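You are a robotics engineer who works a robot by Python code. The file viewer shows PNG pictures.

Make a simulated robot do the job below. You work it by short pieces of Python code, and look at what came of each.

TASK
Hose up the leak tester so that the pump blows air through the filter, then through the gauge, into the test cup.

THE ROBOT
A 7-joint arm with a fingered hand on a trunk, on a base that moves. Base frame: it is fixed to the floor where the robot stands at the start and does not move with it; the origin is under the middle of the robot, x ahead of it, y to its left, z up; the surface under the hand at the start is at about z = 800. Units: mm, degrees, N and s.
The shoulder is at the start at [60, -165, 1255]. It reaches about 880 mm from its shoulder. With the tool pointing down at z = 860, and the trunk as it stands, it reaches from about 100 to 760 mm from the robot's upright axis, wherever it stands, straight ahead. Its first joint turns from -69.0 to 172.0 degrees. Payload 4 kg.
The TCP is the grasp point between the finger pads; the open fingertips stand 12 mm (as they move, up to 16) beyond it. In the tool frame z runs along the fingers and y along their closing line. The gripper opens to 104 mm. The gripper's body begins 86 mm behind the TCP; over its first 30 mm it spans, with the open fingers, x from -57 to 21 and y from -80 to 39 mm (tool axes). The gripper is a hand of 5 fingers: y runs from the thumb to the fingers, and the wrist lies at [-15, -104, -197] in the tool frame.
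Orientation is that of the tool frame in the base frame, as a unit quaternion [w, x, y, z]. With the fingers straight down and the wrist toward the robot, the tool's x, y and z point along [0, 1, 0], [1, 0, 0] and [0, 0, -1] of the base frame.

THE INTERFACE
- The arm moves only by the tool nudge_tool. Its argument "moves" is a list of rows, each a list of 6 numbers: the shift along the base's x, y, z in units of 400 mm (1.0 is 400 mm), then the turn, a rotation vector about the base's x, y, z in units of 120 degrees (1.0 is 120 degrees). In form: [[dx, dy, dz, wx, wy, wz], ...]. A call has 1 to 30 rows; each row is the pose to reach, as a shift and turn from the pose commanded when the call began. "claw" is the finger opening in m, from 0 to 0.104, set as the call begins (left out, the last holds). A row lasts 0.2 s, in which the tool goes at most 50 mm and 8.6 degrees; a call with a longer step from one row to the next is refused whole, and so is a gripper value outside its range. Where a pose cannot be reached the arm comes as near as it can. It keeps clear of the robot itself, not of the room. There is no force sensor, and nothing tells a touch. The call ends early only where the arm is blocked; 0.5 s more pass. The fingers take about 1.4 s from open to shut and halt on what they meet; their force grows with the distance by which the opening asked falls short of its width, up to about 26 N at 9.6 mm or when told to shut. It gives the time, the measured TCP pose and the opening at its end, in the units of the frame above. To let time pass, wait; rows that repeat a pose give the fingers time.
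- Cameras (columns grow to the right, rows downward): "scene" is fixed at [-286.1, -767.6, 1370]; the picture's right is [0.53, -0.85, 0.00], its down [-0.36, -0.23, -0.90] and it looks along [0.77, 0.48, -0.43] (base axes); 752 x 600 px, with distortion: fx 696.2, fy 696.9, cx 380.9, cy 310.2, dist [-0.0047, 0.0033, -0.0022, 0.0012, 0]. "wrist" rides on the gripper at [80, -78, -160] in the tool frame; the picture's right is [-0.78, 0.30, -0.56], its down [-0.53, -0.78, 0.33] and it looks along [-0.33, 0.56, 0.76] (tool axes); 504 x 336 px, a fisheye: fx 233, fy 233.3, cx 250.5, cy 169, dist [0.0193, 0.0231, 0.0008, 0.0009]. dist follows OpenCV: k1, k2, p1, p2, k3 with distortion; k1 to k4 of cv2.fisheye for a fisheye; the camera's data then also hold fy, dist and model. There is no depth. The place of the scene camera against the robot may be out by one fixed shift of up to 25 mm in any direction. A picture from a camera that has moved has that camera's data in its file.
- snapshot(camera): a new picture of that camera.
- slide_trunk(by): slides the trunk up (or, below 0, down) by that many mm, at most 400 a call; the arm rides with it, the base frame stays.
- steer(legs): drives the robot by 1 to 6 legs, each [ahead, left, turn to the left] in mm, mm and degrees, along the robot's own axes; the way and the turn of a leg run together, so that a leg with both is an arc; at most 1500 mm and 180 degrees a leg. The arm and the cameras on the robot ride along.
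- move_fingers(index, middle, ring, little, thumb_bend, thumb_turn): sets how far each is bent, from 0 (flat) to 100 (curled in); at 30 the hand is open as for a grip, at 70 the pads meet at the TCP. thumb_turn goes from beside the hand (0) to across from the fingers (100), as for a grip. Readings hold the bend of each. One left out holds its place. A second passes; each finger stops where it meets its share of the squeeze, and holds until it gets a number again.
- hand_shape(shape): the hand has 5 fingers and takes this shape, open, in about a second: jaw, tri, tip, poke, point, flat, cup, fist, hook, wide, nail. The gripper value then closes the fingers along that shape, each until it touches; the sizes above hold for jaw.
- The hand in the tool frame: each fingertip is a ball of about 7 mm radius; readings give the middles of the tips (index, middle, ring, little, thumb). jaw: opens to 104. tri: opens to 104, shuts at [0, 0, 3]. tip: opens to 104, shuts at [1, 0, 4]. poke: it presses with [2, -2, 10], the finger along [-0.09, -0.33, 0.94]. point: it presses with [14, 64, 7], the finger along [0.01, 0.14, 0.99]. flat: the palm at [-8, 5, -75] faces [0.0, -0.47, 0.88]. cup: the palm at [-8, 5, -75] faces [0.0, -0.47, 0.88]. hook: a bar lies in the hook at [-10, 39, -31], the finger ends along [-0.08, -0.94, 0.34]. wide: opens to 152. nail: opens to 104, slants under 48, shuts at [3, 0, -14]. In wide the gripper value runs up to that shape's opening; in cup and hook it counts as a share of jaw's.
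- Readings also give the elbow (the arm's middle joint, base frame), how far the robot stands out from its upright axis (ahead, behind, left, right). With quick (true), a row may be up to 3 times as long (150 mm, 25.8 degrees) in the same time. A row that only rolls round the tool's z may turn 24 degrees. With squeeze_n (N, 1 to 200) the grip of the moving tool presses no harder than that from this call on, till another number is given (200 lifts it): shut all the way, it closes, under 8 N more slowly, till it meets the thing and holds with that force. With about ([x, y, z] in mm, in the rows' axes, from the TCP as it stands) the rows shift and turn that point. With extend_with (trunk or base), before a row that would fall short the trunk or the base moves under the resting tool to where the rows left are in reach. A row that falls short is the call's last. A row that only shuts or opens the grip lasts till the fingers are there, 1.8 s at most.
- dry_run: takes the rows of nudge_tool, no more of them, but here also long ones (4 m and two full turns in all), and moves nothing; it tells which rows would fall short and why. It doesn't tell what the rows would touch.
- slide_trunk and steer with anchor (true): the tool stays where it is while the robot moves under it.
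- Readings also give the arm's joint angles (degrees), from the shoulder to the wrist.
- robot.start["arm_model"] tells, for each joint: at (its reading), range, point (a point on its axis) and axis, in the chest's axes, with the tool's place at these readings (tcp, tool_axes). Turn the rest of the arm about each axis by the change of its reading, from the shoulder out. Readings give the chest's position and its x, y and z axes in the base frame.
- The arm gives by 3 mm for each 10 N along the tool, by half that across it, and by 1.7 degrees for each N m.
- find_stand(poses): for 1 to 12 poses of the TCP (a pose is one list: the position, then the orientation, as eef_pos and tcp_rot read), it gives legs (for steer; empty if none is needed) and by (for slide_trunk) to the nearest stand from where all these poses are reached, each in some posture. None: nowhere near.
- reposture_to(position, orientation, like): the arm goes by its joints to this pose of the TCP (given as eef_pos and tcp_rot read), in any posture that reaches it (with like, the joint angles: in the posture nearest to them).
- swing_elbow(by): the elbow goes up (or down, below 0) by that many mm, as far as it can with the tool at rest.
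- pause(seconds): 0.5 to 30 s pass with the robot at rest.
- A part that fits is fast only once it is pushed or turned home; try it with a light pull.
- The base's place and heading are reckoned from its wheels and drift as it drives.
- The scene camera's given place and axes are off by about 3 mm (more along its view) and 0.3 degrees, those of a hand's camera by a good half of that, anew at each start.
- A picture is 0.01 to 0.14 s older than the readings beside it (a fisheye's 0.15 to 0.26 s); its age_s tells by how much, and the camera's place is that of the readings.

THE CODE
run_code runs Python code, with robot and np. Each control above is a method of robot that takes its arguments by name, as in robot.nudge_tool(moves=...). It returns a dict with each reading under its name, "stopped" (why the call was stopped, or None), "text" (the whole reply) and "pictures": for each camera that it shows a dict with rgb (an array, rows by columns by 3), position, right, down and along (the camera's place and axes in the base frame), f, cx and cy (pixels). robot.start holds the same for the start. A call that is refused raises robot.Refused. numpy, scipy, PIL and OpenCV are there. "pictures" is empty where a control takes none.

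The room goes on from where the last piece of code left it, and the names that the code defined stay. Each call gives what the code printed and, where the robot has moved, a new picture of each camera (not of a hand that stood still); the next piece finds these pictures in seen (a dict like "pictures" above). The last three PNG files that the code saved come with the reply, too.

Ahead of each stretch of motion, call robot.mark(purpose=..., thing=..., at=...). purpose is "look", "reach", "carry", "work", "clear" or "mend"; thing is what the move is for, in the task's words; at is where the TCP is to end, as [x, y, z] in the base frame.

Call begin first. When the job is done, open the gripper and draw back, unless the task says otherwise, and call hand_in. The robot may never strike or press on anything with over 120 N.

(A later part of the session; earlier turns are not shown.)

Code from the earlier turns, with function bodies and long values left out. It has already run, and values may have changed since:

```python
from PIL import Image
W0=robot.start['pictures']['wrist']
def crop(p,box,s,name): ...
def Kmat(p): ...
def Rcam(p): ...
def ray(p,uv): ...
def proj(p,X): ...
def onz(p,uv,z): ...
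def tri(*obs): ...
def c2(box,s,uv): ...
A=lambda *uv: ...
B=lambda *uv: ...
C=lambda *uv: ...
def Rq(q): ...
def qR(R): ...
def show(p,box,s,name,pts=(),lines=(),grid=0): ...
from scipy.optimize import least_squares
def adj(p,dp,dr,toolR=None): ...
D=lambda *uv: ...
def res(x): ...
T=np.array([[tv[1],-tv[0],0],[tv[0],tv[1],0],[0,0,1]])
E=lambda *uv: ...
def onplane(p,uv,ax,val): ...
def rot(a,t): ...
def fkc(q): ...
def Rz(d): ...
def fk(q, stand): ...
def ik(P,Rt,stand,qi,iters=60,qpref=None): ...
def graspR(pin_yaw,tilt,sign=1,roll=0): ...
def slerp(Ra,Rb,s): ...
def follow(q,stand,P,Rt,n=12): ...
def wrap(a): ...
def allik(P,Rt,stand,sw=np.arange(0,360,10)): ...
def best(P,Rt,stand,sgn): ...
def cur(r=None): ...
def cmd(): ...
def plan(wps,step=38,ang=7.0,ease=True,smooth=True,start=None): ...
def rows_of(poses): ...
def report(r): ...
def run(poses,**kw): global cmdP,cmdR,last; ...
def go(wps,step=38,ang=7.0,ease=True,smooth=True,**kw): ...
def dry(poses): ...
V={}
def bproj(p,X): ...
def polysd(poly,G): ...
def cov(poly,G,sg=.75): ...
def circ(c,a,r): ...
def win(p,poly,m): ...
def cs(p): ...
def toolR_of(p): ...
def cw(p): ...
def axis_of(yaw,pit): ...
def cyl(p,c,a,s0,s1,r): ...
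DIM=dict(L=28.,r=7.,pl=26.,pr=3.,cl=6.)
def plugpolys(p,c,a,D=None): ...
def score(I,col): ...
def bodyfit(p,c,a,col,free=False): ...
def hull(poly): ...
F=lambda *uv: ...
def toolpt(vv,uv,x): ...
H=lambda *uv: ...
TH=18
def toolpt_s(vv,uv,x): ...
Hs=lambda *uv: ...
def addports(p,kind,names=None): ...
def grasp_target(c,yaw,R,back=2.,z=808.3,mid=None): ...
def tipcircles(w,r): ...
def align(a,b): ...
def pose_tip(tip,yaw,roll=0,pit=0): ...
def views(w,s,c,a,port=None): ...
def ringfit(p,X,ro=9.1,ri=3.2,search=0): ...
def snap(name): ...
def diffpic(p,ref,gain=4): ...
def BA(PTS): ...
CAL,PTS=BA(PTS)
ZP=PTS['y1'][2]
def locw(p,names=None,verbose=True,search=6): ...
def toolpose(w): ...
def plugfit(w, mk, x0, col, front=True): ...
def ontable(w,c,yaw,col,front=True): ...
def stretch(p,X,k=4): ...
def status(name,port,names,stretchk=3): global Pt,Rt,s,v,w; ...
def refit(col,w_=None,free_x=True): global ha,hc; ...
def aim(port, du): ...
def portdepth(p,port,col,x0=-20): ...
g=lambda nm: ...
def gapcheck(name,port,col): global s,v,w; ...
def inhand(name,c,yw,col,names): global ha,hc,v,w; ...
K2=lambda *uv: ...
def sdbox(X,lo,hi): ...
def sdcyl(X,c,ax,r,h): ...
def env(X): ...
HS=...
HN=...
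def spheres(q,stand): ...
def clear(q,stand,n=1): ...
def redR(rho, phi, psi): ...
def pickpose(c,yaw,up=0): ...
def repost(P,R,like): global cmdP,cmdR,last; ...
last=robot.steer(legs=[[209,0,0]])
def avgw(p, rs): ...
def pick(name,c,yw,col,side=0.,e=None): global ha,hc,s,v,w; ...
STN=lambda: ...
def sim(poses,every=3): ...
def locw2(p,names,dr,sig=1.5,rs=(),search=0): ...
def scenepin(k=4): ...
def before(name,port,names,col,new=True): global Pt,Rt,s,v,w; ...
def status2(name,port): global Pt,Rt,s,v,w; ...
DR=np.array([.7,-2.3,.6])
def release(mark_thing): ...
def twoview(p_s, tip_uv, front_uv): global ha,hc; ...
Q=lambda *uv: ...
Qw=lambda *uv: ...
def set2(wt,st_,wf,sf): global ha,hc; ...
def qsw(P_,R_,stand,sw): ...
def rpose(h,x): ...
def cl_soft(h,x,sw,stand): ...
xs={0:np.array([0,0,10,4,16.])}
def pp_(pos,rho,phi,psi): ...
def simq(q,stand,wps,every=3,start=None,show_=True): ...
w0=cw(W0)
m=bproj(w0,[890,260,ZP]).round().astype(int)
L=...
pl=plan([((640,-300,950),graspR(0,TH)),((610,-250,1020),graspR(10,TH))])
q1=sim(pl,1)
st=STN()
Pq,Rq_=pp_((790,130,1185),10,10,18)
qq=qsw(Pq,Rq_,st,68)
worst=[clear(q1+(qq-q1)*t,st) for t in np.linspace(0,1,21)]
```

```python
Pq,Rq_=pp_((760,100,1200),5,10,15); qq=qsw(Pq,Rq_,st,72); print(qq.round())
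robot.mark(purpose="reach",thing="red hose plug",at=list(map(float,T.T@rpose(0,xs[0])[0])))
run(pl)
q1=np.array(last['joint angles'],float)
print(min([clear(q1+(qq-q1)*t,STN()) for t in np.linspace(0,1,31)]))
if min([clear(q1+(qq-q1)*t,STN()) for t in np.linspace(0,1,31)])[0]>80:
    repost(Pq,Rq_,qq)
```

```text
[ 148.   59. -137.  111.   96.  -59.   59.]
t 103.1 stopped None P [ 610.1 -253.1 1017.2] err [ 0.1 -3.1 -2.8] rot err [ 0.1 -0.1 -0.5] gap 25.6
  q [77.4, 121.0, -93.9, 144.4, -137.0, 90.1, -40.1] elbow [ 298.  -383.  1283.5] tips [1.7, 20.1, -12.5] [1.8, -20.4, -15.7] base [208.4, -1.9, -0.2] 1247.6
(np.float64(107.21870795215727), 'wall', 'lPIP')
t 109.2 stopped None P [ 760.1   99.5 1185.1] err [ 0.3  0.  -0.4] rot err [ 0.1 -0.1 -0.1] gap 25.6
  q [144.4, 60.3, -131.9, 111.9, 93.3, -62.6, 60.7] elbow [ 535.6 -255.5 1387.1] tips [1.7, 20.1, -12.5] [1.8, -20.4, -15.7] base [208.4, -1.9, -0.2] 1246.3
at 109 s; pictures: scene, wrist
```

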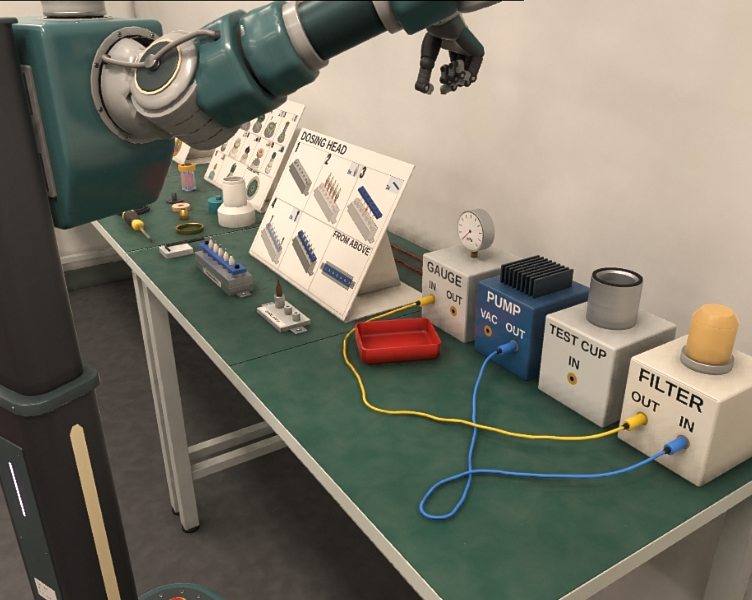

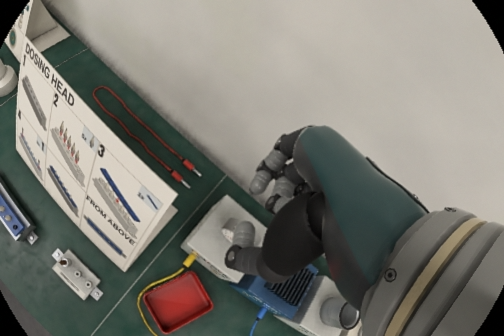

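```python
v=snap('over1'); w=adj(avgw(v['w'],[last]),-T.T@DR,np.zeros(3)); s=cs(v['s'])
L=[]
for k in ('r1','r2'):
    c=np.r_[PTS[k][:2],ZP]; L+= [hull(z) for z in plugpolys(w,c,axis_of(-90,0))[:2]]
def seg(a,b,n=12): return [bproj(w,np.array(a,float)+(np.array(b,float)-np.array(a,float))*t) for t in np.linspace(0,1,n)]
L+=[seg((766,164,1068),(766,610,1068)),seg((766,164,1068),(620,164,801)),seg((964,0,801.5),(964,700,801.5)),seg((744,105,922),(876,105,922)),seg((876,105,922),(876,-19,922)),seg((744,105,922),(744,-19,922))]
show(w,(60,60,280,290),5,'a.png',lines=L)
show(w,(80,75,215,200),9,'b.png')
```

```text
at 109 s; pictures: a.png, b.png
```

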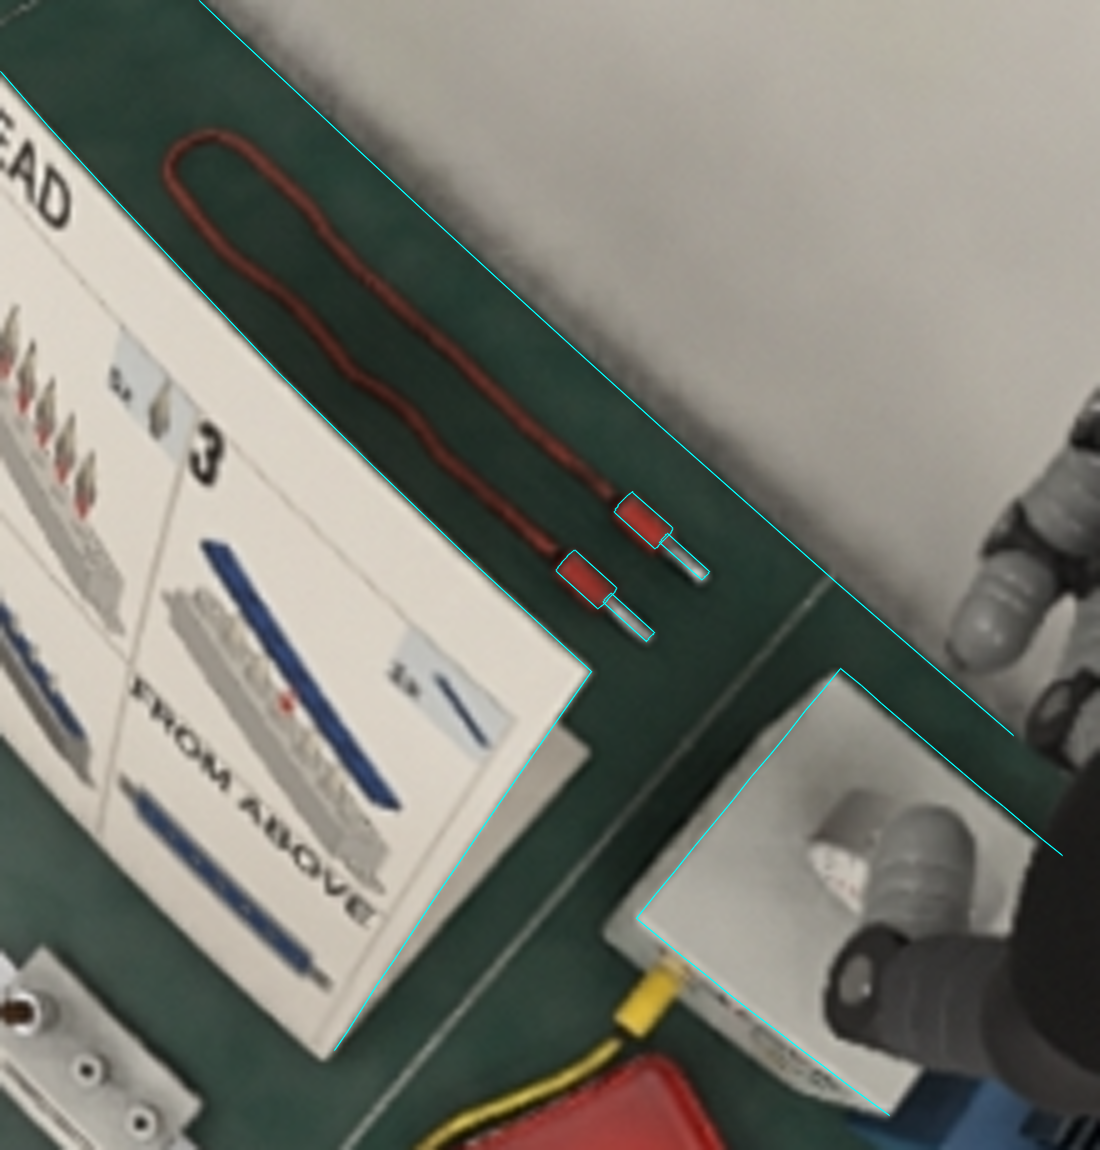

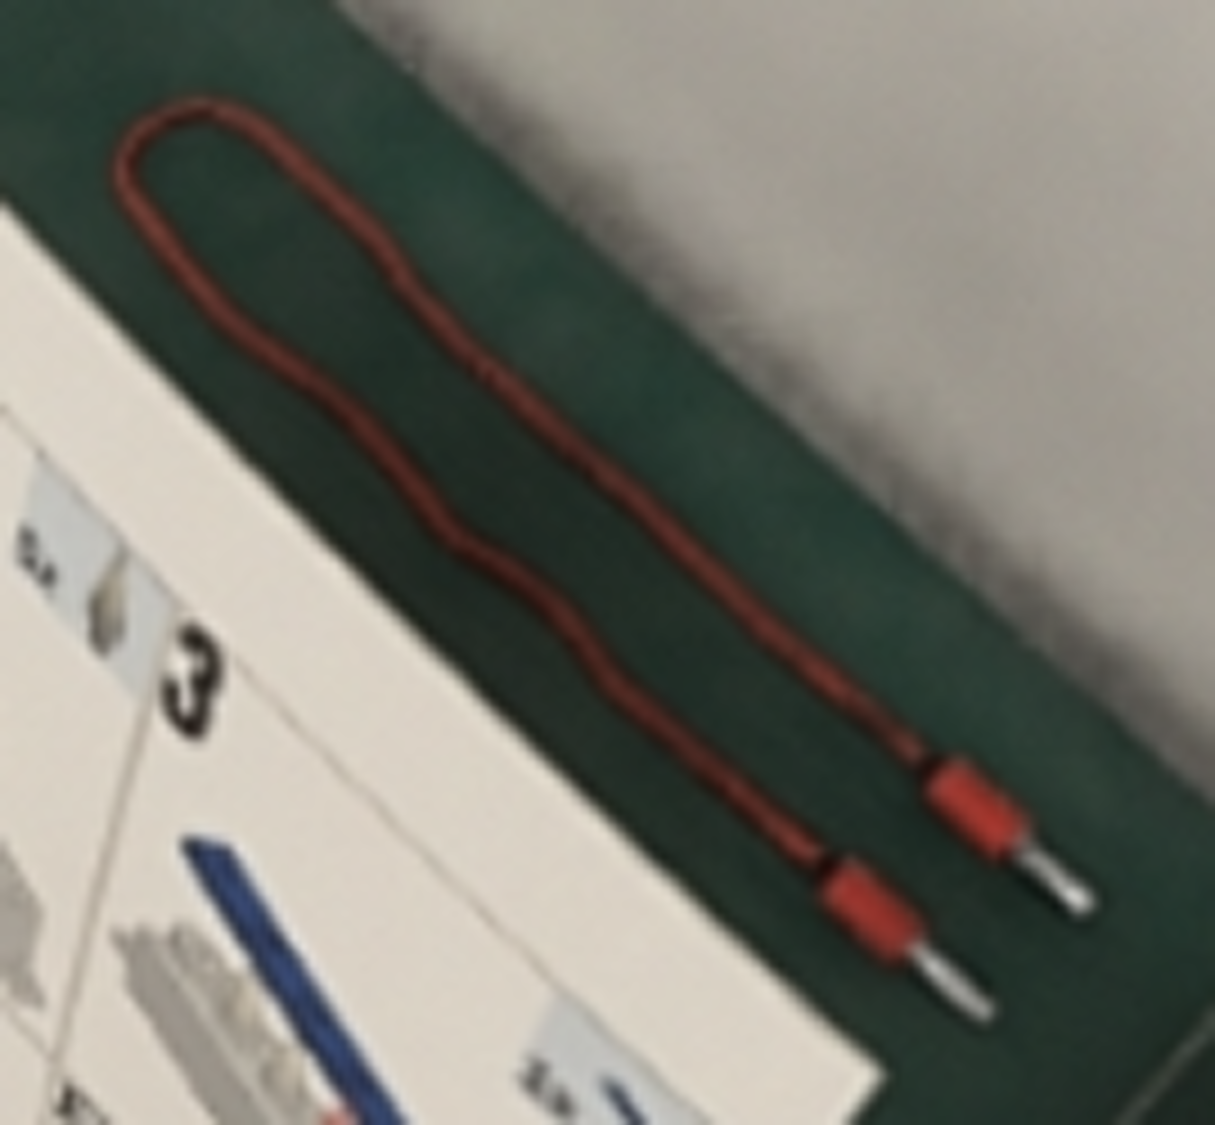

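```python
pp=[(828,872),(760,815),(690,752),(615,682),(560,610),(510,568),(455,532),(390,452),(330,392),(240,332),(175,258),(125,180),(150,125),(205,108),(260,135),(320,190),(380,248),(420,310),(480,368),(560,438),(640,505),(720,585),(800,655),(870,715),(930,775)]
HP=np.array([onz(w,(80+(a+.5)/9-.5,75+(b+.5)/9-.5),804.5) for a,b in pp]); 
if abs(HP[0,0]-869)>20: HP=HP@T.T
print(HP.round()[:,:2].tolist(), np.linalg.norm(np.diff(HP,axis=0),axis=1).sum())
c1,y1=ontable(w,np.array([869.5,223.5,ZP]),-90,'r'); c2,y2=ontable(w,np.array([914,224,ZP]),-90,'r'); print(c1,y1,c2,y2)
wp=[(rpose(h,xs[h])[0]+DR,rpose(h,xs[h])[1]) for h in (300,130)]
pl=plan([((820,155,1160),slerp(cmd()[1],wp[0][1],.6))]+wp)
q=sim(pl,1); dry(pl)
```

```text
[[869.0, 241.0], [868.0, 266.0], [867.0, 294.0], [867.0, 324.0], [871.0, 352.0], [870.0, 372.0], [866.0, 393.0], [869.0, 427.0], [869.0, 456.0], [862.0, 492.0], [864.0, 529.0], [870.0, 566.0], [889.0, 579.0], [906.0, 572.0], [913.0, 550.0], [914.0, 518.0], [914.0, 487.0], [908.0, 460.0], [908.0, 430.0], [910.0, 395.0], [912.0, 361.0], [911.0, 325.0], [912.0, 293.0], [913.0, 265.0], [911.0, 240.0]] 702.6671843087886
[868.2 224.5 808.6] -90.59909678001317 [911.2 250.9 808.6] -88.16734420242747
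0 [ 774.  113. 1183.] [ 141.   57. -131.  106.   96.  -61.   57.] 0.0 [(127, 'wall', 'iPIP'), (136, 'sign', 'iDIP')]
1 [ 799.  136. 1174.] [ 135.   51. -130.   98.  101.  -59.   52.] 0.0 [(100, 'wall', 'k3'), (127, 'sign', 'tIP')]
2 [ 822.  157. 1158.] [ 129.   46. -128.   89.  106.  -59.   46.] 0.0 [(72, 'wall', 'k3'), (111, 'sign', 'tIP')]
3 [ 844.  174. 1136.] [ 123.   42. -127.   81.  109.  -58.   42.] 0.0 [(49, 'wall', 'k3'), (96, 'sign', 'tIP')]
4 [ 859.  187. 1108.] [ 118.   38. -126.   75.  111.  -57.   38.] 0.0 [(31, 'wall', 'k3'), (81, 'sign', 'tIP')]
5 [ 862.  189. 1073.] [ 114.   38. -126.   74.  111.  -55.   37.] 0.0 [(28, 'wall', 'k3'), (58, 'sign', 'tIP')]
6 [ 862.  189. 1037.] [ 111.   38. -127.   74.  109.  -51.   38.] 0.0 [(28, 'wall', 'k3'), (47, 'sign', 'tIP')]
7 [ 862.  189. 1002.] [ 108.   37. -128.   74.  108.  -47.   39.] 0.0 [(28, 'wall', 'k3'), (47, 'sign', 'tprox')]
8 [862. 189. 967.] [ 105.   36. -129.   73.  107.  -44.   40.] 0.0 [(28, 'wall', 'k3'), (56, 'sign', 'thenar')]
9 [862. 189. 939.] [ 102.   36. -130.   72.  106.  -41.   40.] 0.0 [(28, 'wall', 'k3'), (52, 'sign', 'cuff2')]
10 [862. 189. 924.] [ 100.   35. -130.   71.  106.  -40.   40.] 0.0 [(28, 'wall', 'k3'), (47, 'gauge', 'lPIP')]
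every row is in reach
fingertips at the last pose, as now bent (base frame): [[885.0, -188.0, 931.0], [870.0, -204.0, 969.0], [867.0, -221.0, 975.0], [867.0, -233.0, 979.0], [846.0, -186.0, 945.0]]
at 109 s; pictures: scene, wrist
```

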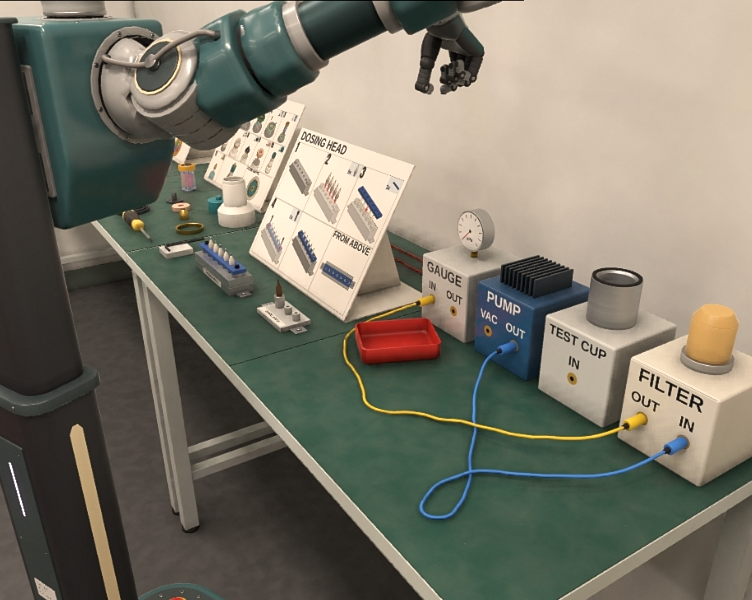

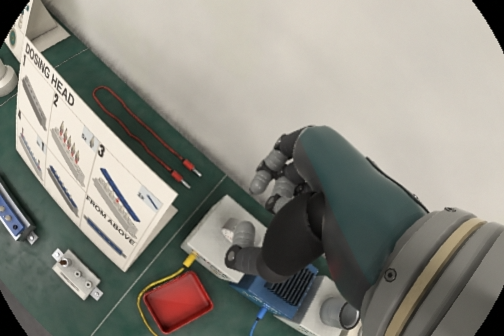

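```python
run(pl,claw=0.017)
q=np.array(last['joint angles'],float); print(clear(q,STN(),5))
v=snap('h130'); w=adj(avgw(v['w'],[last]),-T.T@DR,np.zeros(3)); s=cs(v['s'])
L=[]
for c in (c1,np.array([914,224,ZP])):
    L+= [hull(z) for z in plugpolys(w,c,axis_of(-90,0))[:2]]
L+=[seg((964,0,801.5),(964,700,801.5)),seg((744,105,922),(876,105,922)),seg((876,105,922),(876,-19,922))]
show(w,(120,60,320,290),5,'a.png',lines=L)
show(s,(360,60,580,340),5,'b.png')
```

```text
t 111.9 stopped None P [861.5 189.4 924.2] err [-0.1  0.6 -0.2] rot err [ 0.1 -0.1  0. ] gap 17.0
  q [97.9, 36.9, -124.1, 72.5, 99.3, -42.7, 43.0] elbow [ 648.1  -92.3 1271.2] tips [3.3, 16.5, -13.9] [2.6, -15.7, -15.8] base [208.4, -1.9, -0.2] 1245.7
[(33, 'wall', 'k3'), (42, 'sign', 'cuff2'), (50, 'gauge', 'lPIP'), (58, 'strut', 'tIP'), (69, 'dial', 'cuff1')]
at 112 s; pictures: scene, wrist, a.png, b.png
```

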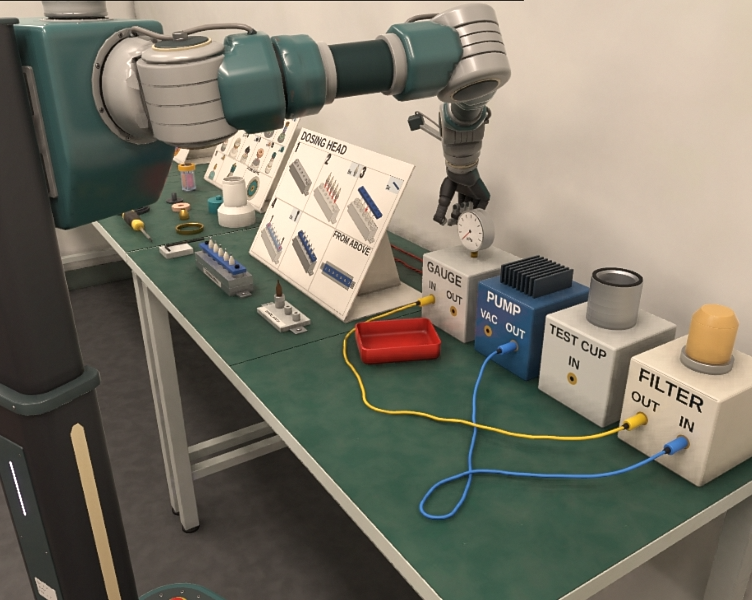

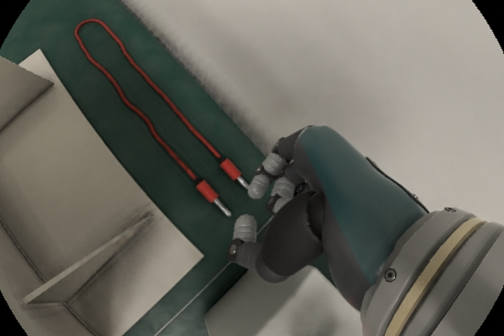

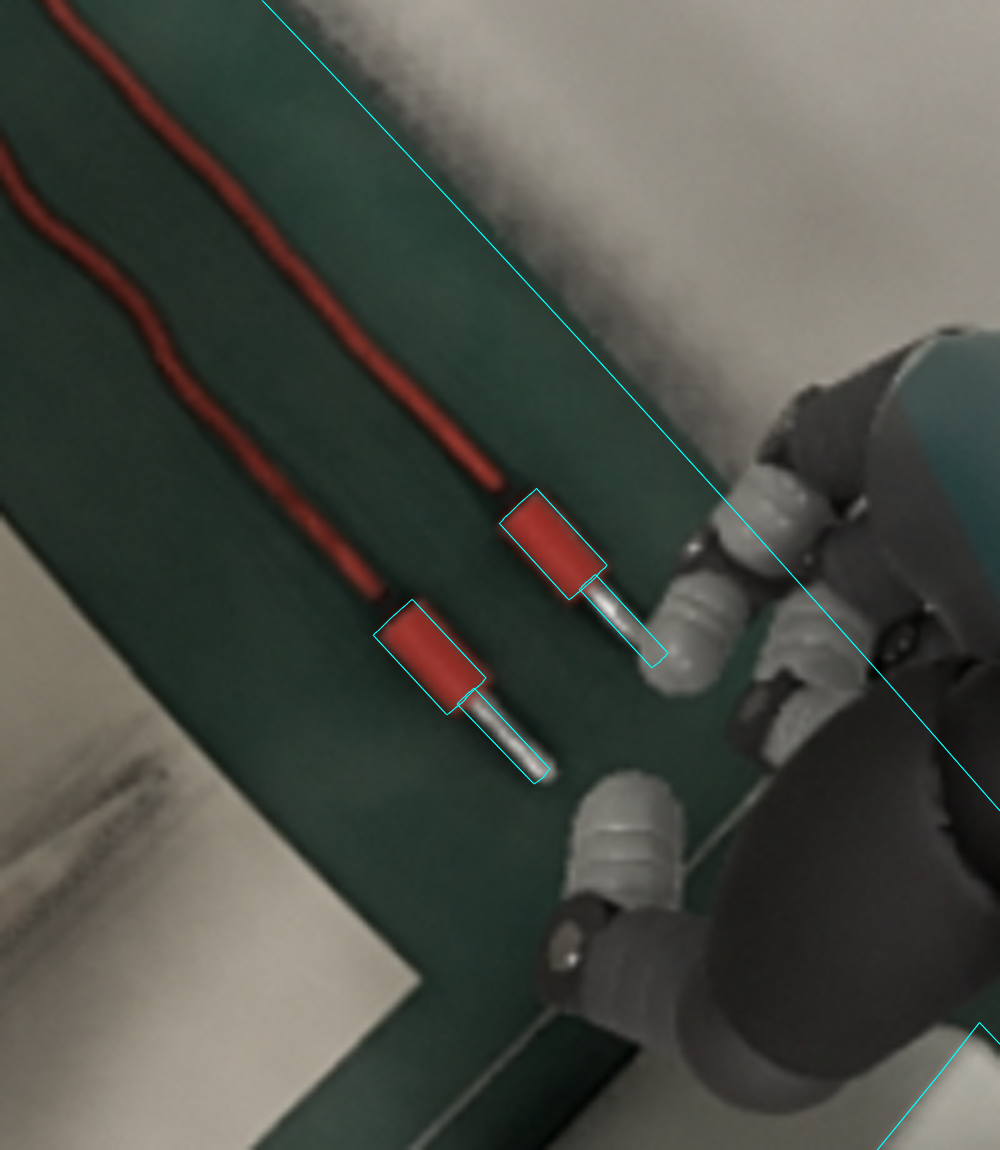

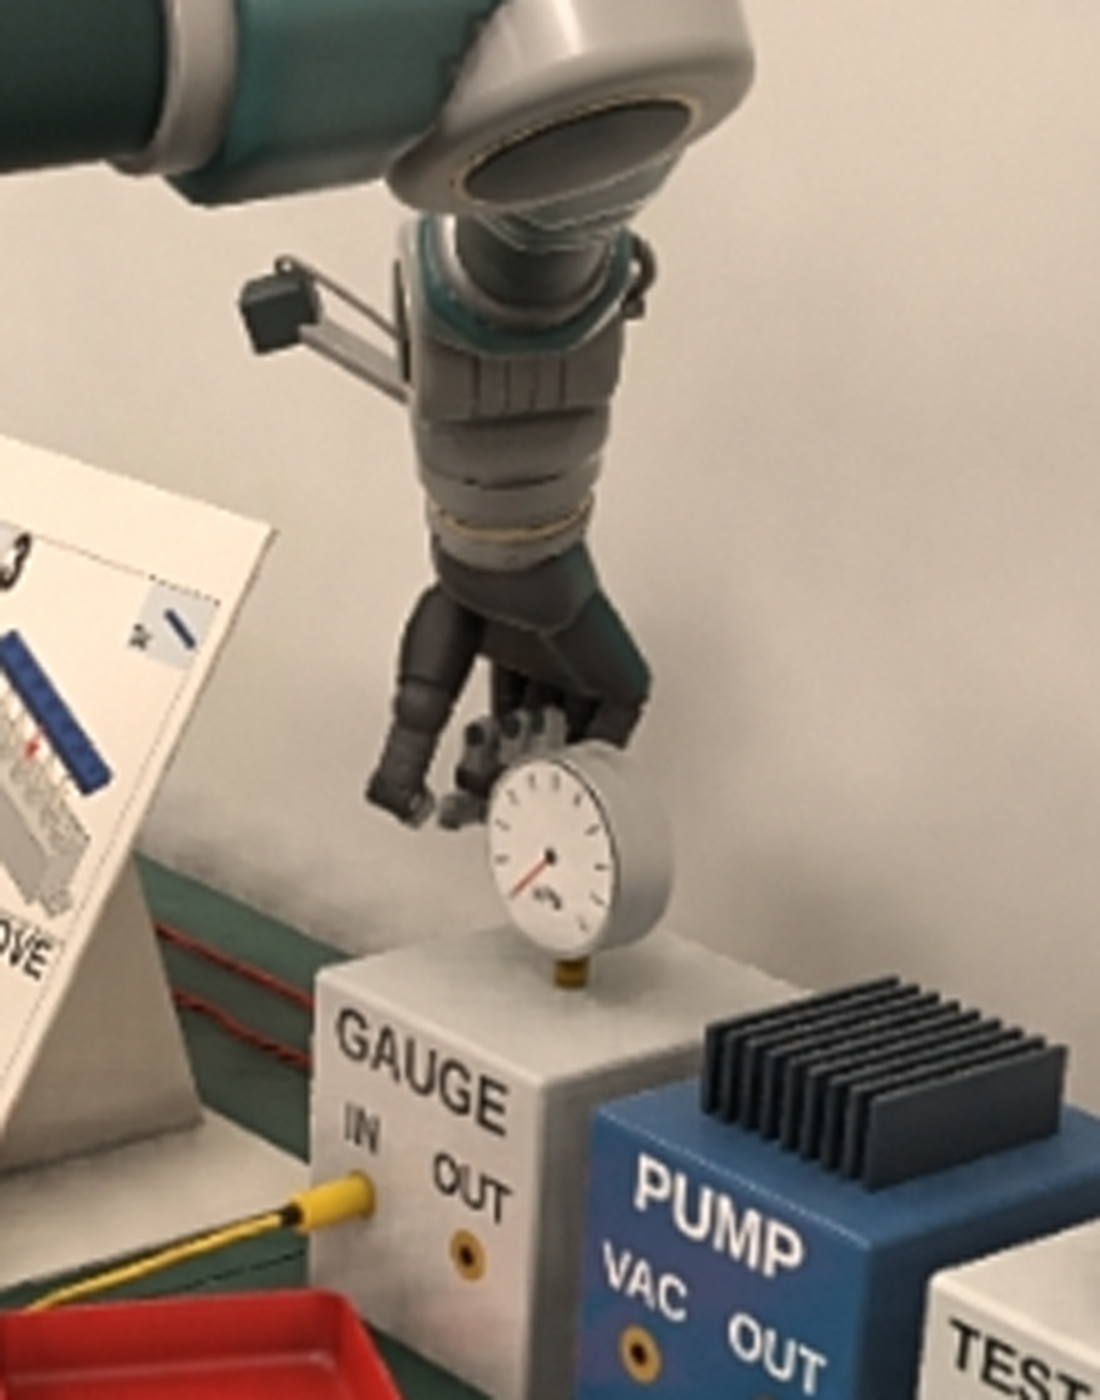

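```python
c1,y1=ontable(w,c1,y1,'r'); print(c1,y1,'pin mid',c1+axis_of(y1,0)*27)
show(w,(180,165,275,235),11,'a.png',lines=[hull(z) for z in plugpolys(w,c1,axis_of(y1,0))[:2]])
st=STN(); q0_=np.array(last['joint angles'],float)
print('fk-vs-read',fk(q0_,st)[0]-cur()[0], fk(q0_,st)[2][3]-T@np.array(last['elbow']))
ti,tt=np.array(last['fingertips'][0]),np.array(last['fingertips'][4])
res=[]
for rho in (4,7,10):
  for phi in (0,4,8):
    for psi in (12,16,20,24):
        P_,R_=pp_((868.5,197,808.5),rho,phi,psi); o=[]
        for sw in (58,66):
            qq=qsw(P_,R_,st,sw); o.append(clear(qq,st,2) if qq is not None else None)
        print(rho,phi,psi,o,(P_+R_@ti)[2].round(1),(P_+R_@tt)[2].round(1))
```

```text
[868.4 252.9 808.6] -92.59731684196274 pin mid [867.1 225.9 808.6]
fk-vs-read [-5.   3.   3.8] [-3.3 -1.8  3.7]
4 0 12 [[(-6, 'sign', 'wrist'), (7, 'strut', 'cam')], [(-6, 'sign', 'wrist'), (7, 'strut', 'cam')]] 807.0 811.1
4 0 16 [[(-3, 'sign', 'wrist'), (3, 'strut', 'cam')], [(-3, 'sign', 'wrist'), (3, 'strut', 'cam')]] 807.0 811.1
4 0 20 [[(0, 'strut', 'cam'), (1, 'sign', 'wrist')], [(0, 'strut', 'cam'), (1, 'sign', 'wrist')]] 807.0 811.1
4 0 24 [[(-3, 'strut', 'cam'), (6, 'sign', 'wrist')], [(-3, 'strut', 'cam'), (6, 'sign', 'wrist')]] 807.0 811.1
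4 4 12 [[(-1, 'sign', 'wrist'), (11, 'strut', 'cam')], [(-1, 'sign', 'wrist'), (11, 'strut', 'cam')]] 807.0 811.1
4 4 16 [[(4, 'sign', 'wrist'), (8, 'strut', 'cam')], [(4, 'sign', 'wrist'), (8, 'strut', 'cam')]] 807.0 811.1
4 4 20 [[(5, 'strut', 'cam'), (6, 'dial', 'fa1')], [(3, 'dial', 'fa1'), (5, 'strut', 'cam')]] 807.0 811.1
4 4 24 [[(1, 'dial', 'fa1'), (3, 'strut', 'cam')], [(-2, 'dial', 'fa1'), (3, 'strut', 'cam')]] 807.0 811.1
4 8 12 [[(5, 'dial', 'fa1'), (8, 'sign', 'wrist')], [(3, 'dial', 'fa1'), (8, 'sign', 'wrist')]] 807.0 811.1
4 8 16 [[(0, 'dial', 'fa1'), (7, 'gauge', 'cuff2')], [(-3, 'dial', 'fa1'), (7, 'gauge', 'cuff2')]] 807.0 811.1
4 8 20 [[(-5, 'dial', 'fa1'), (4, 'gauge', 'cuff2')], [(-8, 'dial', 'fa1'), (4, 'gauge', 'cuff2')]] 807.0 811.1
4 8 24 [[(-9, 'dial', 'fa1'), (2, 'gauge', 'cuff2')], [(-12, 'dial', 'fa1'), (2, 'gauge', 'cuff2')]] 807.0 811.1
7 0 12 [[(-4, 'sign', 'fa1'), (17, 'strut', 'cam')], [(-1, 'sign', 'fa1'), (17, 'strut', 'cam')]] 806.1 811.9
7 0 16 [[(2, 'sign', 'fa1'), (12, 'strut', 'cam')], [(3, 'sign', 'wrist'), (12, 'strut', 'cam')]] 806.1 811.9
7 0 20 [[(6, 'sign', 'wrist'), (9, 'strut', 'cam')], [(6, 'sign', 'wrist'), (9, 'strut', 'cam')]] 806.1 811.9
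7 0 24 [[(5, 'strut', 'cam'), (10, 'sign', 'wrist')], [(5, 'strut', 'cam'), (10, 'sign', 'wrist')]] 806.1 811.9
7 4 12 [[(5, 'sign', 'wrist'), (17, 'dial', 'fa1')], [(5, 'sign', 'wrist'), (14, 'dial', 'fa1')]] 806.1 811.8
7 4 16 [[(9, 'sign', 'wrist'), (13, 'dial', 'fa1')], [(9, 'sign', 'wrist'), (10, 'dial', 'fa1')]] 806.1 811.8
7 4 20 [[(9, 'dial', 'fa1'), (14, 'sign', 'wrist')], [(6, 'dial', 'fa1'), (14, 'sign', 'wrist')]] 806.1 811.8
7 4 24 [[(5, 'dial', 'fa1'), (11, 'strut', 'cam')], [(2, 'dial', 'fa1'), (11, 'strut', 'cam')]] 806.1 811.8
7 8 12 [[(6, 'dial', 'fa1'), (12, 'sign', 'wrist')], [(3, 'dial', 'fa1'), (12, 'sign', 'wrist')]] 806.1 811.8
7 8 16 [[(2, 'dial', 'fa1'), (10, 'gauge', 'cuff2')], [(-1, 'dial', 'fa1'), (10, 'gauge', 'cuff2')]] 806.1 811.8
7 8 20 [[(-2, 'dial', 'fa1'), (8, 'gauge', 'cuff2')], [(-5, 'dial', 'fa1'), (8, 'gauge', 'cuff2')]] 806.1 811.8
7 8 24 [[(-5, 'dial', 'fa1'), (6, 'gauge', 'cuff2')], [(-8, 'dial', 'fa1'), (6, 'gauge', 'cuff2')]] 806.1 811.8
10 0 12 [[(-2, 'sign', 'fa1'), (26, 'strut', 'cam')], [(0, 'sign', 'fa1'), (26, 'strut', 'cam')]] 805.2 812.6
10 0 16 [[(2, 'sign', 'fa1'), (21, 'strut', 'cam')], [(4, 'sign', 'fa1'), (21, 'strut', 'cam')]] 805.2 812.6
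10 0 20 [[(7, 'sign', 'fa1'), (17, 'strut', 'cam')], [(9, 'sign', 'fa1'), (17, 'strut', 'cam')]] 805.2 812.6
10 0 24 [[(11, 'sign', 'fa1'), (14, 'strut', 'cam')], [(13, 'sign', 'fa1'), (14, 'strut', 'cam')]] 805.2 812.6
10 4 12 [[(9, 'sign', 'fa1'), (19, 'dial', 'fa1')], [(11, 'sign', 'wrist'), (16, 'dial', 'fa1')]] 805.2 812.6
10 4 16 [[(14, 'sign', 'fa1'), (16, 'dial', 'fa1')], [(13, 'dial', 'fa1'), (15, 'sign', 'wrist')]] 805.2 812.6
10 4 20 [[(13, 'dial', 'fa1'), (18, 'sign', 'fa1')], [(10, 'dial', 'fa1'), (19, 'gauge', 'cuff1')]] 805.2 812.6
10 4 24 [[(10, 'dial', 'fa1'), (17, 'gauge', 'cuff1')], [(7, 'dial', 'fa1'), (17, 'gauge', 'cuff1')]] 805.2 812.6
10 8 12 [[(8, 'dial', 'fa1'), (14, 'gauge', 'cuff1')], [(5, 'dial', 'fa1'), (14, 'gauge', 'cuff1')]] 805.2 812.6
10 8 16 [[(5, 'dial', 'fa1'), (12, 'gauge', 'cuff1')], [(2, 'dial', 'fa1'), (12, 'gauge', 'cuff1')]] 805.2 812.6
10 8 20 [[(3, 'dial', 'fa1'), (11, 'gauge', 'cuff1')], [(-1, 'dial', 'fa1'), (11, 'gauge', 'cuff1')]] 805.2 812.6
10 8 24 [[(0, 'dial', 'fa1'), (10, 'gauge', 'cuff1')], [(-3, 'dial', 'fa1'), (10, 'gauge', 'cuff1')]] 805.2 812.6
at 112 s; pictures: a.png
```

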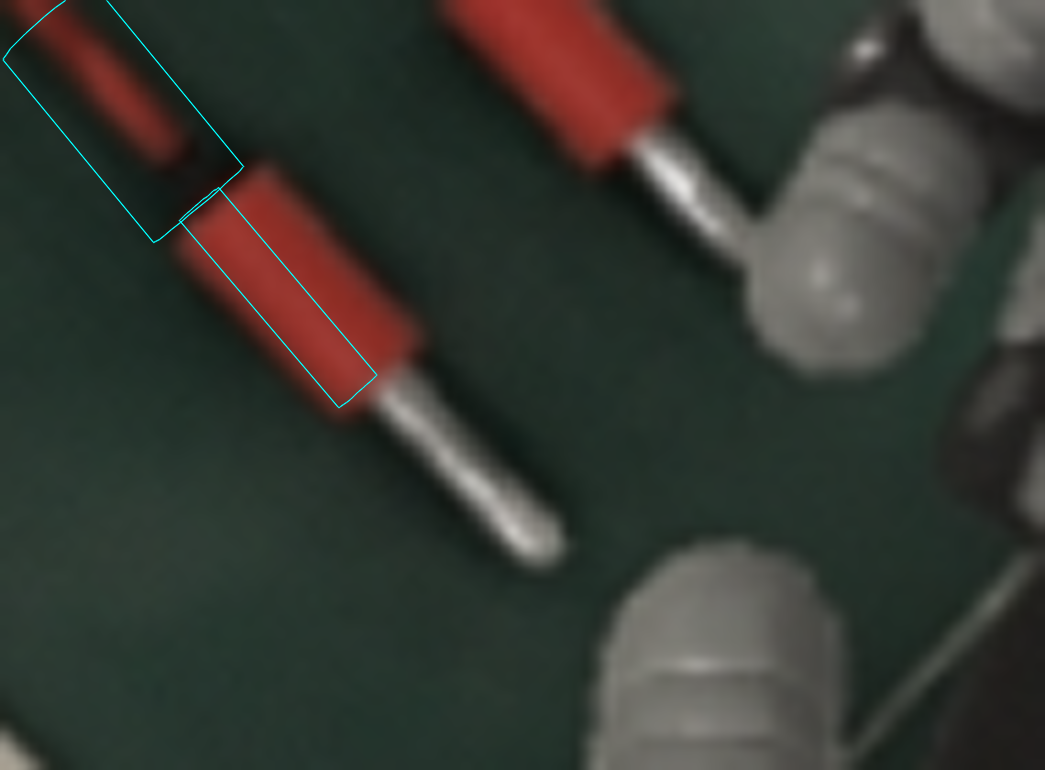

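```python
def redfit(w,mk,x0):
    x=np.array(x0,float)
    for m in (4,3,3):
        c,a=mk(x); h=DIM['L']/2
        G1,I1=win(w,cyl(w,c,a,h+4,h+DIM['pl']-1,3),m); s1=np.minimum(I1[:,0],I1[:,2]).astype(float); lo,hi=np.percentile(s1,[25,85]); s1=np.clip((s1-lo)/(hi-lo),0,1)
        G2,I2=win(w,cyl(w,c,a,-h,h,7),m); s2=(I2[:,0].astype(float)-I2[:,1]); lo,hi=np.percentile(s2,[15,75]); s2=np.clip((s2-lo)/(hi-lo),0,1)
        def f(x):
            c,a=mk(x); B_,P_,_=plugpolys(w,c,a)
            return np.r_[cov(P_,G1,.9)-s1,cov(B_,G2,.9)-s2]
        x=least_squares(f,x,loss='soft_l1',f_scale=.2).x
    return x
def redtable(w,c,yaw):
    x=redfit(w,lambda x:(np.array([x[0],x[1],ZP]),axis_of(x[2],0)),[c[0],c[1],yaw]); return np.array([x[0],x[1],ZP]),x[2]
c1,y1=redtable(w,[868.2,224.5],-90); print(c1,y1)
wv=adj(avgw(V['over1']['w'],[V['over1']['r']]),-T.T@DR,np.zeros(3)); print(redtable(wv,[868.2,224.5],-90),redtable(wv,[914,224.5],-90))
show(w,(180,165,275,235),11,'a.png',lines=[hull(z) for z in plugpolys(w,c1,axis_of(y1,0))[:2]])
# overlay arm spheres on the scene picture
X,rr=spheres(q0_,st); X=X+(cur()[0]-fk(q0_,st)[0])-DR
def circ(p,Xc,r):
    o=T@np.array(p['position']); d=Xc-o; d/=np.linalg.norm(d); a=np.cross(d,[0,0,1.]); a/=np.linalg.norm(a); b=np.cross(d,a)
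    return [bproj(p,Xc+r*(a*np.cos(t)+b*np.sin(t))) for t in np.linspace(0,2*np.pi,25)]
show(s,(380,60,540,260),6,'b.png',lines=[circ(s,X[i],rr[i]) for i in (16,17,18,21,22,23)])
```

```text
[869.5 223.2 808.6] -90.03188939842289
(array([868.1, 223.3, 808.6]), np.float64(-89.74846022073703)) (array([912. , 222.8, 808.6]), np.float64(-88.82082119562165))
at 112 s; pictures: a.png, b.png
```

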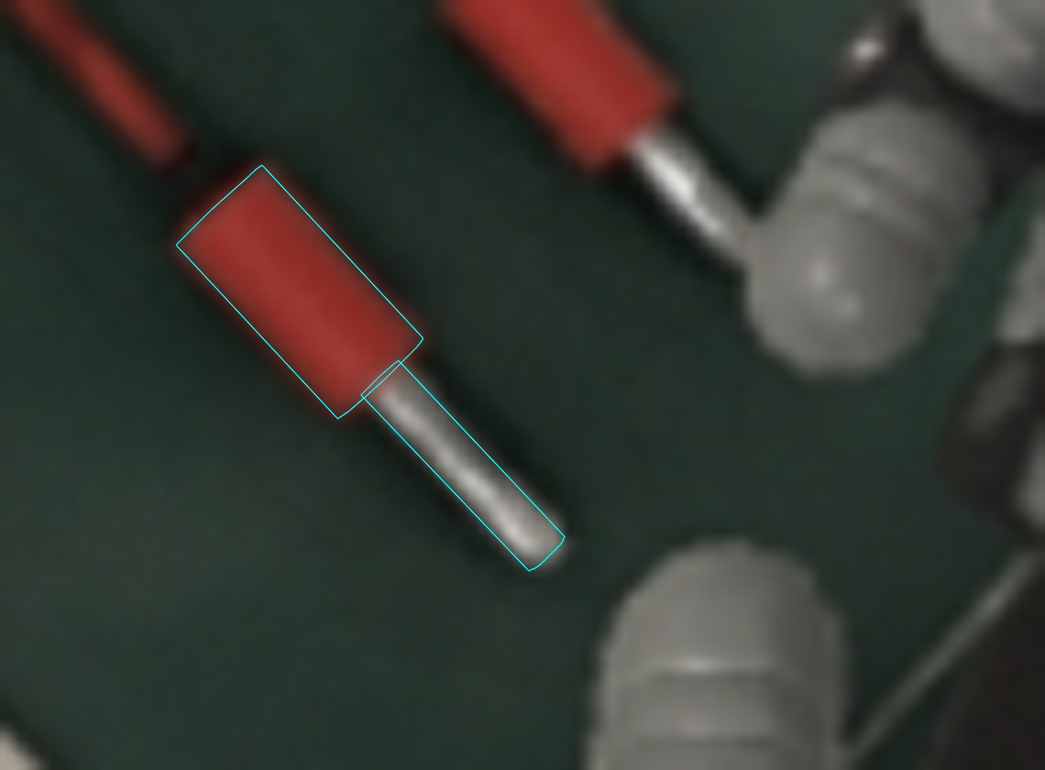

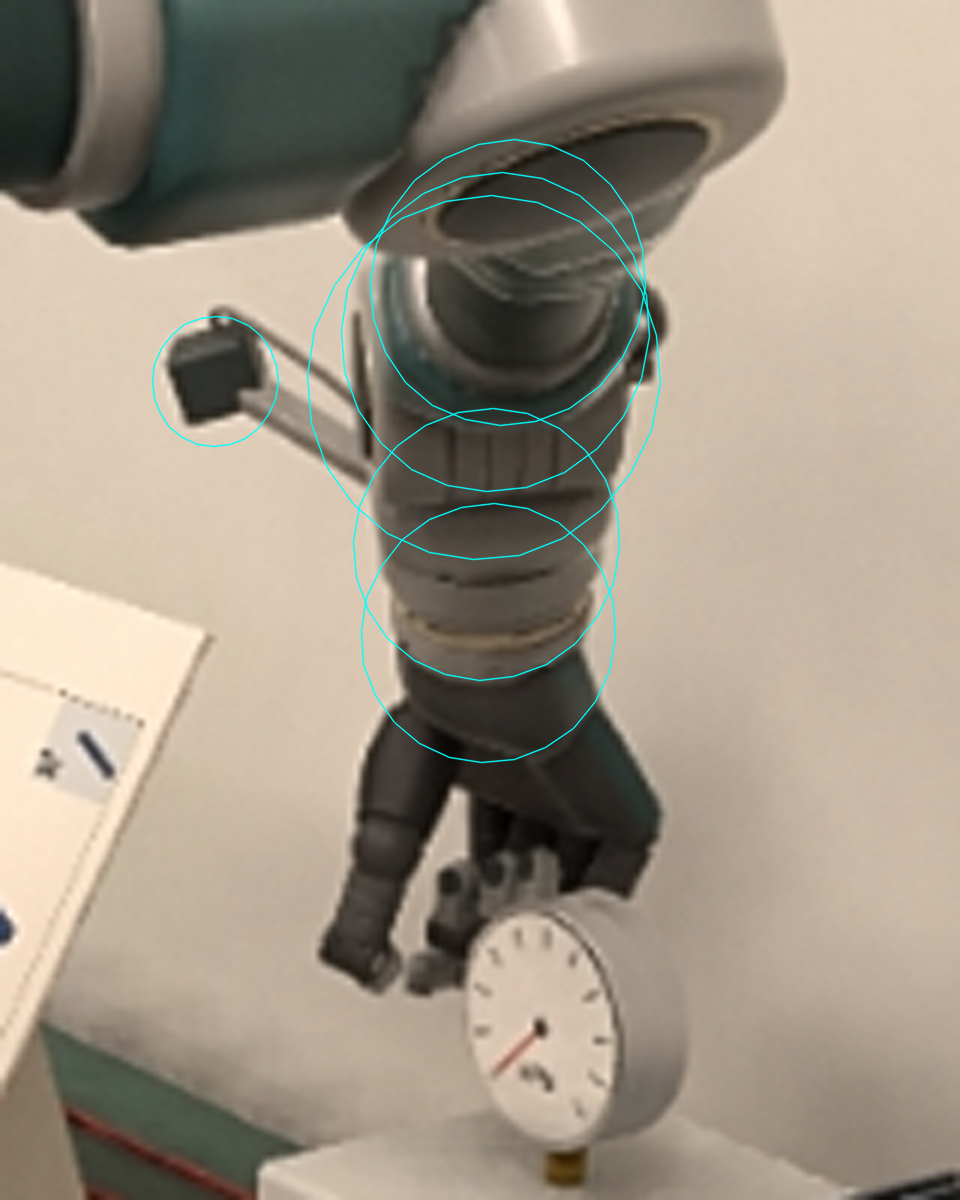

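```python
PINCH=np.array([869.5,196.5,808.])
xs[0]=np.array([0,0,7,3,14.]); xs[20]=np.array([0.5,0,9,4.5,16.]); xs[55]=np.array([-3,-3,14,8,19.])
wp=[(rpose(h,xs[h])[0]+DR,rpose(h,xs[h])[1]) for h in (55,20)]
pl=plan(wp,step=24)
q=sim(pl,1)
run(pl)
def clr(n=5):
    q=np.array(last['joint angles'],float); X,rr=spheres(q,STN()); X=X+(cur()[0]-fk(q,STN())[0])-DR; D=env(X)
    return sorted([(round(d[i]-rr[i]),k,HN[i]) for k,d in D.items() for i in [np.argmin(d-rr)]])[:n]
print(clr())
v=snap('h20'); w=avgw(v['w'],[last]); s=cs(v['s'])
c1o,y1=redtable(w,c1+DR,y1); print(c1o,y1,'tool',toolpose(w)[0],cmd()[0])
show(w,(170,140,300,250),9,'a.png',lines=[hull(z) for z in plugpolys(w,c1o,axis_of(y1,0))[:2]])
show(s,(360,80,560,340),5,'b.png')
```

```text
0 [862. 189. 912.] [  96.   36. -124.   70.   99.  -41.   42.] 0.0 [(28, 'wall', 'k3'), (42, 'gauge', 'lPIP')]
1 [863. 189. 888.] [  94.   35. -125.   69.   97.  -38.   44.] 0.0 [(27, 'sign', 'cam'), (29, 'wall', 'k3')]
2 [864. 189. 865.] [  92.   34. -126.   68.   95.  -36.   45.] 0.0 [(18, 'sign', 'wrist'), (28, 'wall', 'k3')]
3 [866. 190. 842.] [  90.   32. -129.   67.   91.  -32.   50.] 0.0 [(11, 'sign', 'wrist'), (28, 'gauge', 'palm4')]
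4 [868. 191. 823.] [  89.   30. -132.   67.   83.  -29.   60.] 0.0 [(7, 'sign', 'wrist'), (23, 'gauge', 'palm4')]
5 [870. 192. 814.] [  89.   29. -133.   66.   79.  -28.   65.] 0.0 [(7, 'sign', 'wrist'), (21, 'gauge', 'cuff1')]
t 114.2 stopped None P [870.3 190.7 813.6] err [ 0.3 -1.4 -0.6] rot err [ 0.  -0.1  0. ] gap 17.0
  q [83.0, 33.0, -120.9, 68.1, 69.4, -35.1, 65.1] elbow [ 648.3  -74.5 1203.1] tips [3.3, 16.5, -13.9] [2.6, -15.7, -15.8] base [208.4, -1.9, -0.2] 1249.8
[(5, 'sign', 'wrist'), (22, 'dial', 'fa1'), (22, 'gauge', 'cuff1'), (29, 'strut', 'cam'), (31, 'wall', 'iPIP')]
Traceback (most recent call last):
  File "code89", line 14, in redtable
    x=redfit(w,lambda x:(np.array([x[0],x[1],ZP]),axis_of(x[2],0)),[c[0],c[1],yaw]); return np.array([x[0],x[1],ZP]),x[2]
  File "code89", line 6, in redfit
    G1,I1=win(w,cyl(w,c,a,h+4,h+DIM['pl']-1,3),m); s1=np.minimum(I1[:,0],I1[:,2]).astype(float); lo,hi=np.percentile(s1,[25,85]); s1=np.clip((s1-lo)/(hi-lo),0,1)
                ~~~^^^^^^^^^^^^^^^^^^^^^^^^^^^
  File "code13", line 3, in cyl
    def cyl(p,c,a,s0,s1,r): return bproj(p,np.r_[circ(c+a*s0,a,r),circ(c+a*s1,a,r)])
                                                 ~~~~^^^^^^^^^^^^
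  File "code89", line 21, in circ
    o=T@np.array(p['position']); d=Xc-o; d/=np.linalg.norm(d); a=np.cross(d,[0,0,1.]); a/=np.linalg.norm(a); b=np.cross(d,a)
                 ~^^^^^^^^^^^^
IndexError: only integers, slices (`:`), ellipsis (`...`), numpy.newaxis (`None`) and integer or boolean arrays are valid indices
at 114 s; pictures: scene, wrist
```

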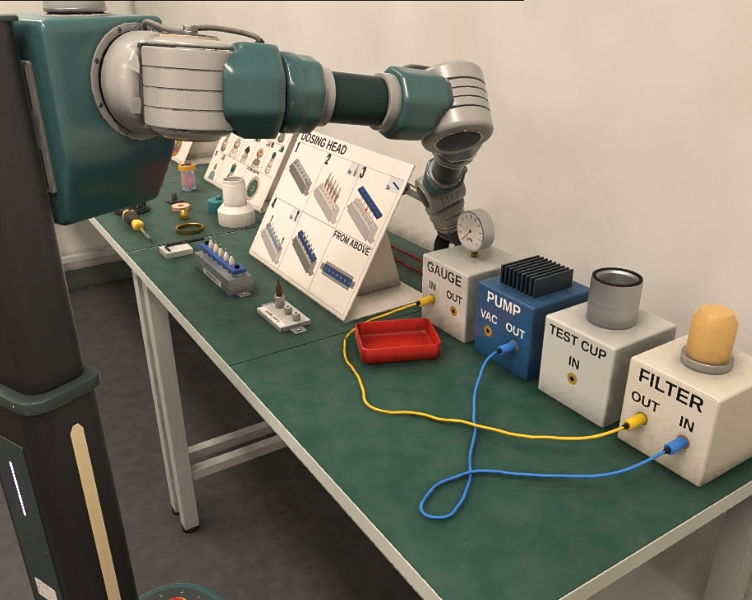

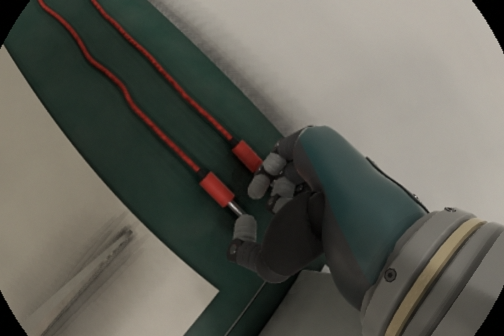

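```python
import linecache
sphcirc=circ
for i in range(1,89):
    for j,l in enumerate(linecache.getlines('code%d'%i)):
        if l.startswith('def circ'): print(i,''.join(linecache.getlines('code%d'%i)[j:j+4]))
def circ(c,a,r,n=24):
    a=np.array(a,float); e=np.cross(a,[0,0,1.]) if abs(a[2])<.9 else np.cross(a,[1.,0,0]); e/=np.linalg.norm(e); f=np.cross(a,e); t=np.linspace(0,2*np.pi,n+1)
    return np.array(c)+r*(np.cos(t)[:,None]*e+np.sin(t)[:,None]*f)
w=avgw(v['w'],[last]); s=cs(v['s'])
c1o,y1=redtable(w,c1+DR,y1); print(c1o,y1,'tool',toolpose(w)[0],cmd()[0])
show(w,(170,140,300,250),9,'a.png',lines=[hull(z) for z in plugpolys(w,c1o,axis_of(y1,0))[:2]]+tipcircles(w) if False else [hull(z) for z in plugpolys(w,c1o,axis_of(y1,0))[:2]])
X,rr=spheres(np.array(last['joint angles'],float),STN()); X=X+(cur()[0]-fk(np.array(last['joint angles'],float),STN())[0])-DR
show(s,(380,110,530,290),7,'b.png',lines=[sphcirc(s,X[i],rr[i]) for i in (21,22)])
print(X[21],X[22],X[23])
```

```text
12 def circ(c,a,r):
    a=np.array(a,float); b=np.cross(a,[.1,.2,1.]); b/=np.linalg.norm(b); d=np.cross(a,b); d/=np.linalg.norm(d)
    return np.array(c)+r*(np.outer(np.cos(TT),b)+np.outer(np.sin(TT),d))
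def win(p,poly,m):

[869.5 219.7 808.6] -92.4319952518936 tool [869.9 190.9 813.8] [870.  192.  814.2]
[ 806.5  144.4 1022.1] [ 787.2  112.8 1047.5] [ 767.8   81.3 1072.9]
at 114 s; pictures: a.png, b.png
```

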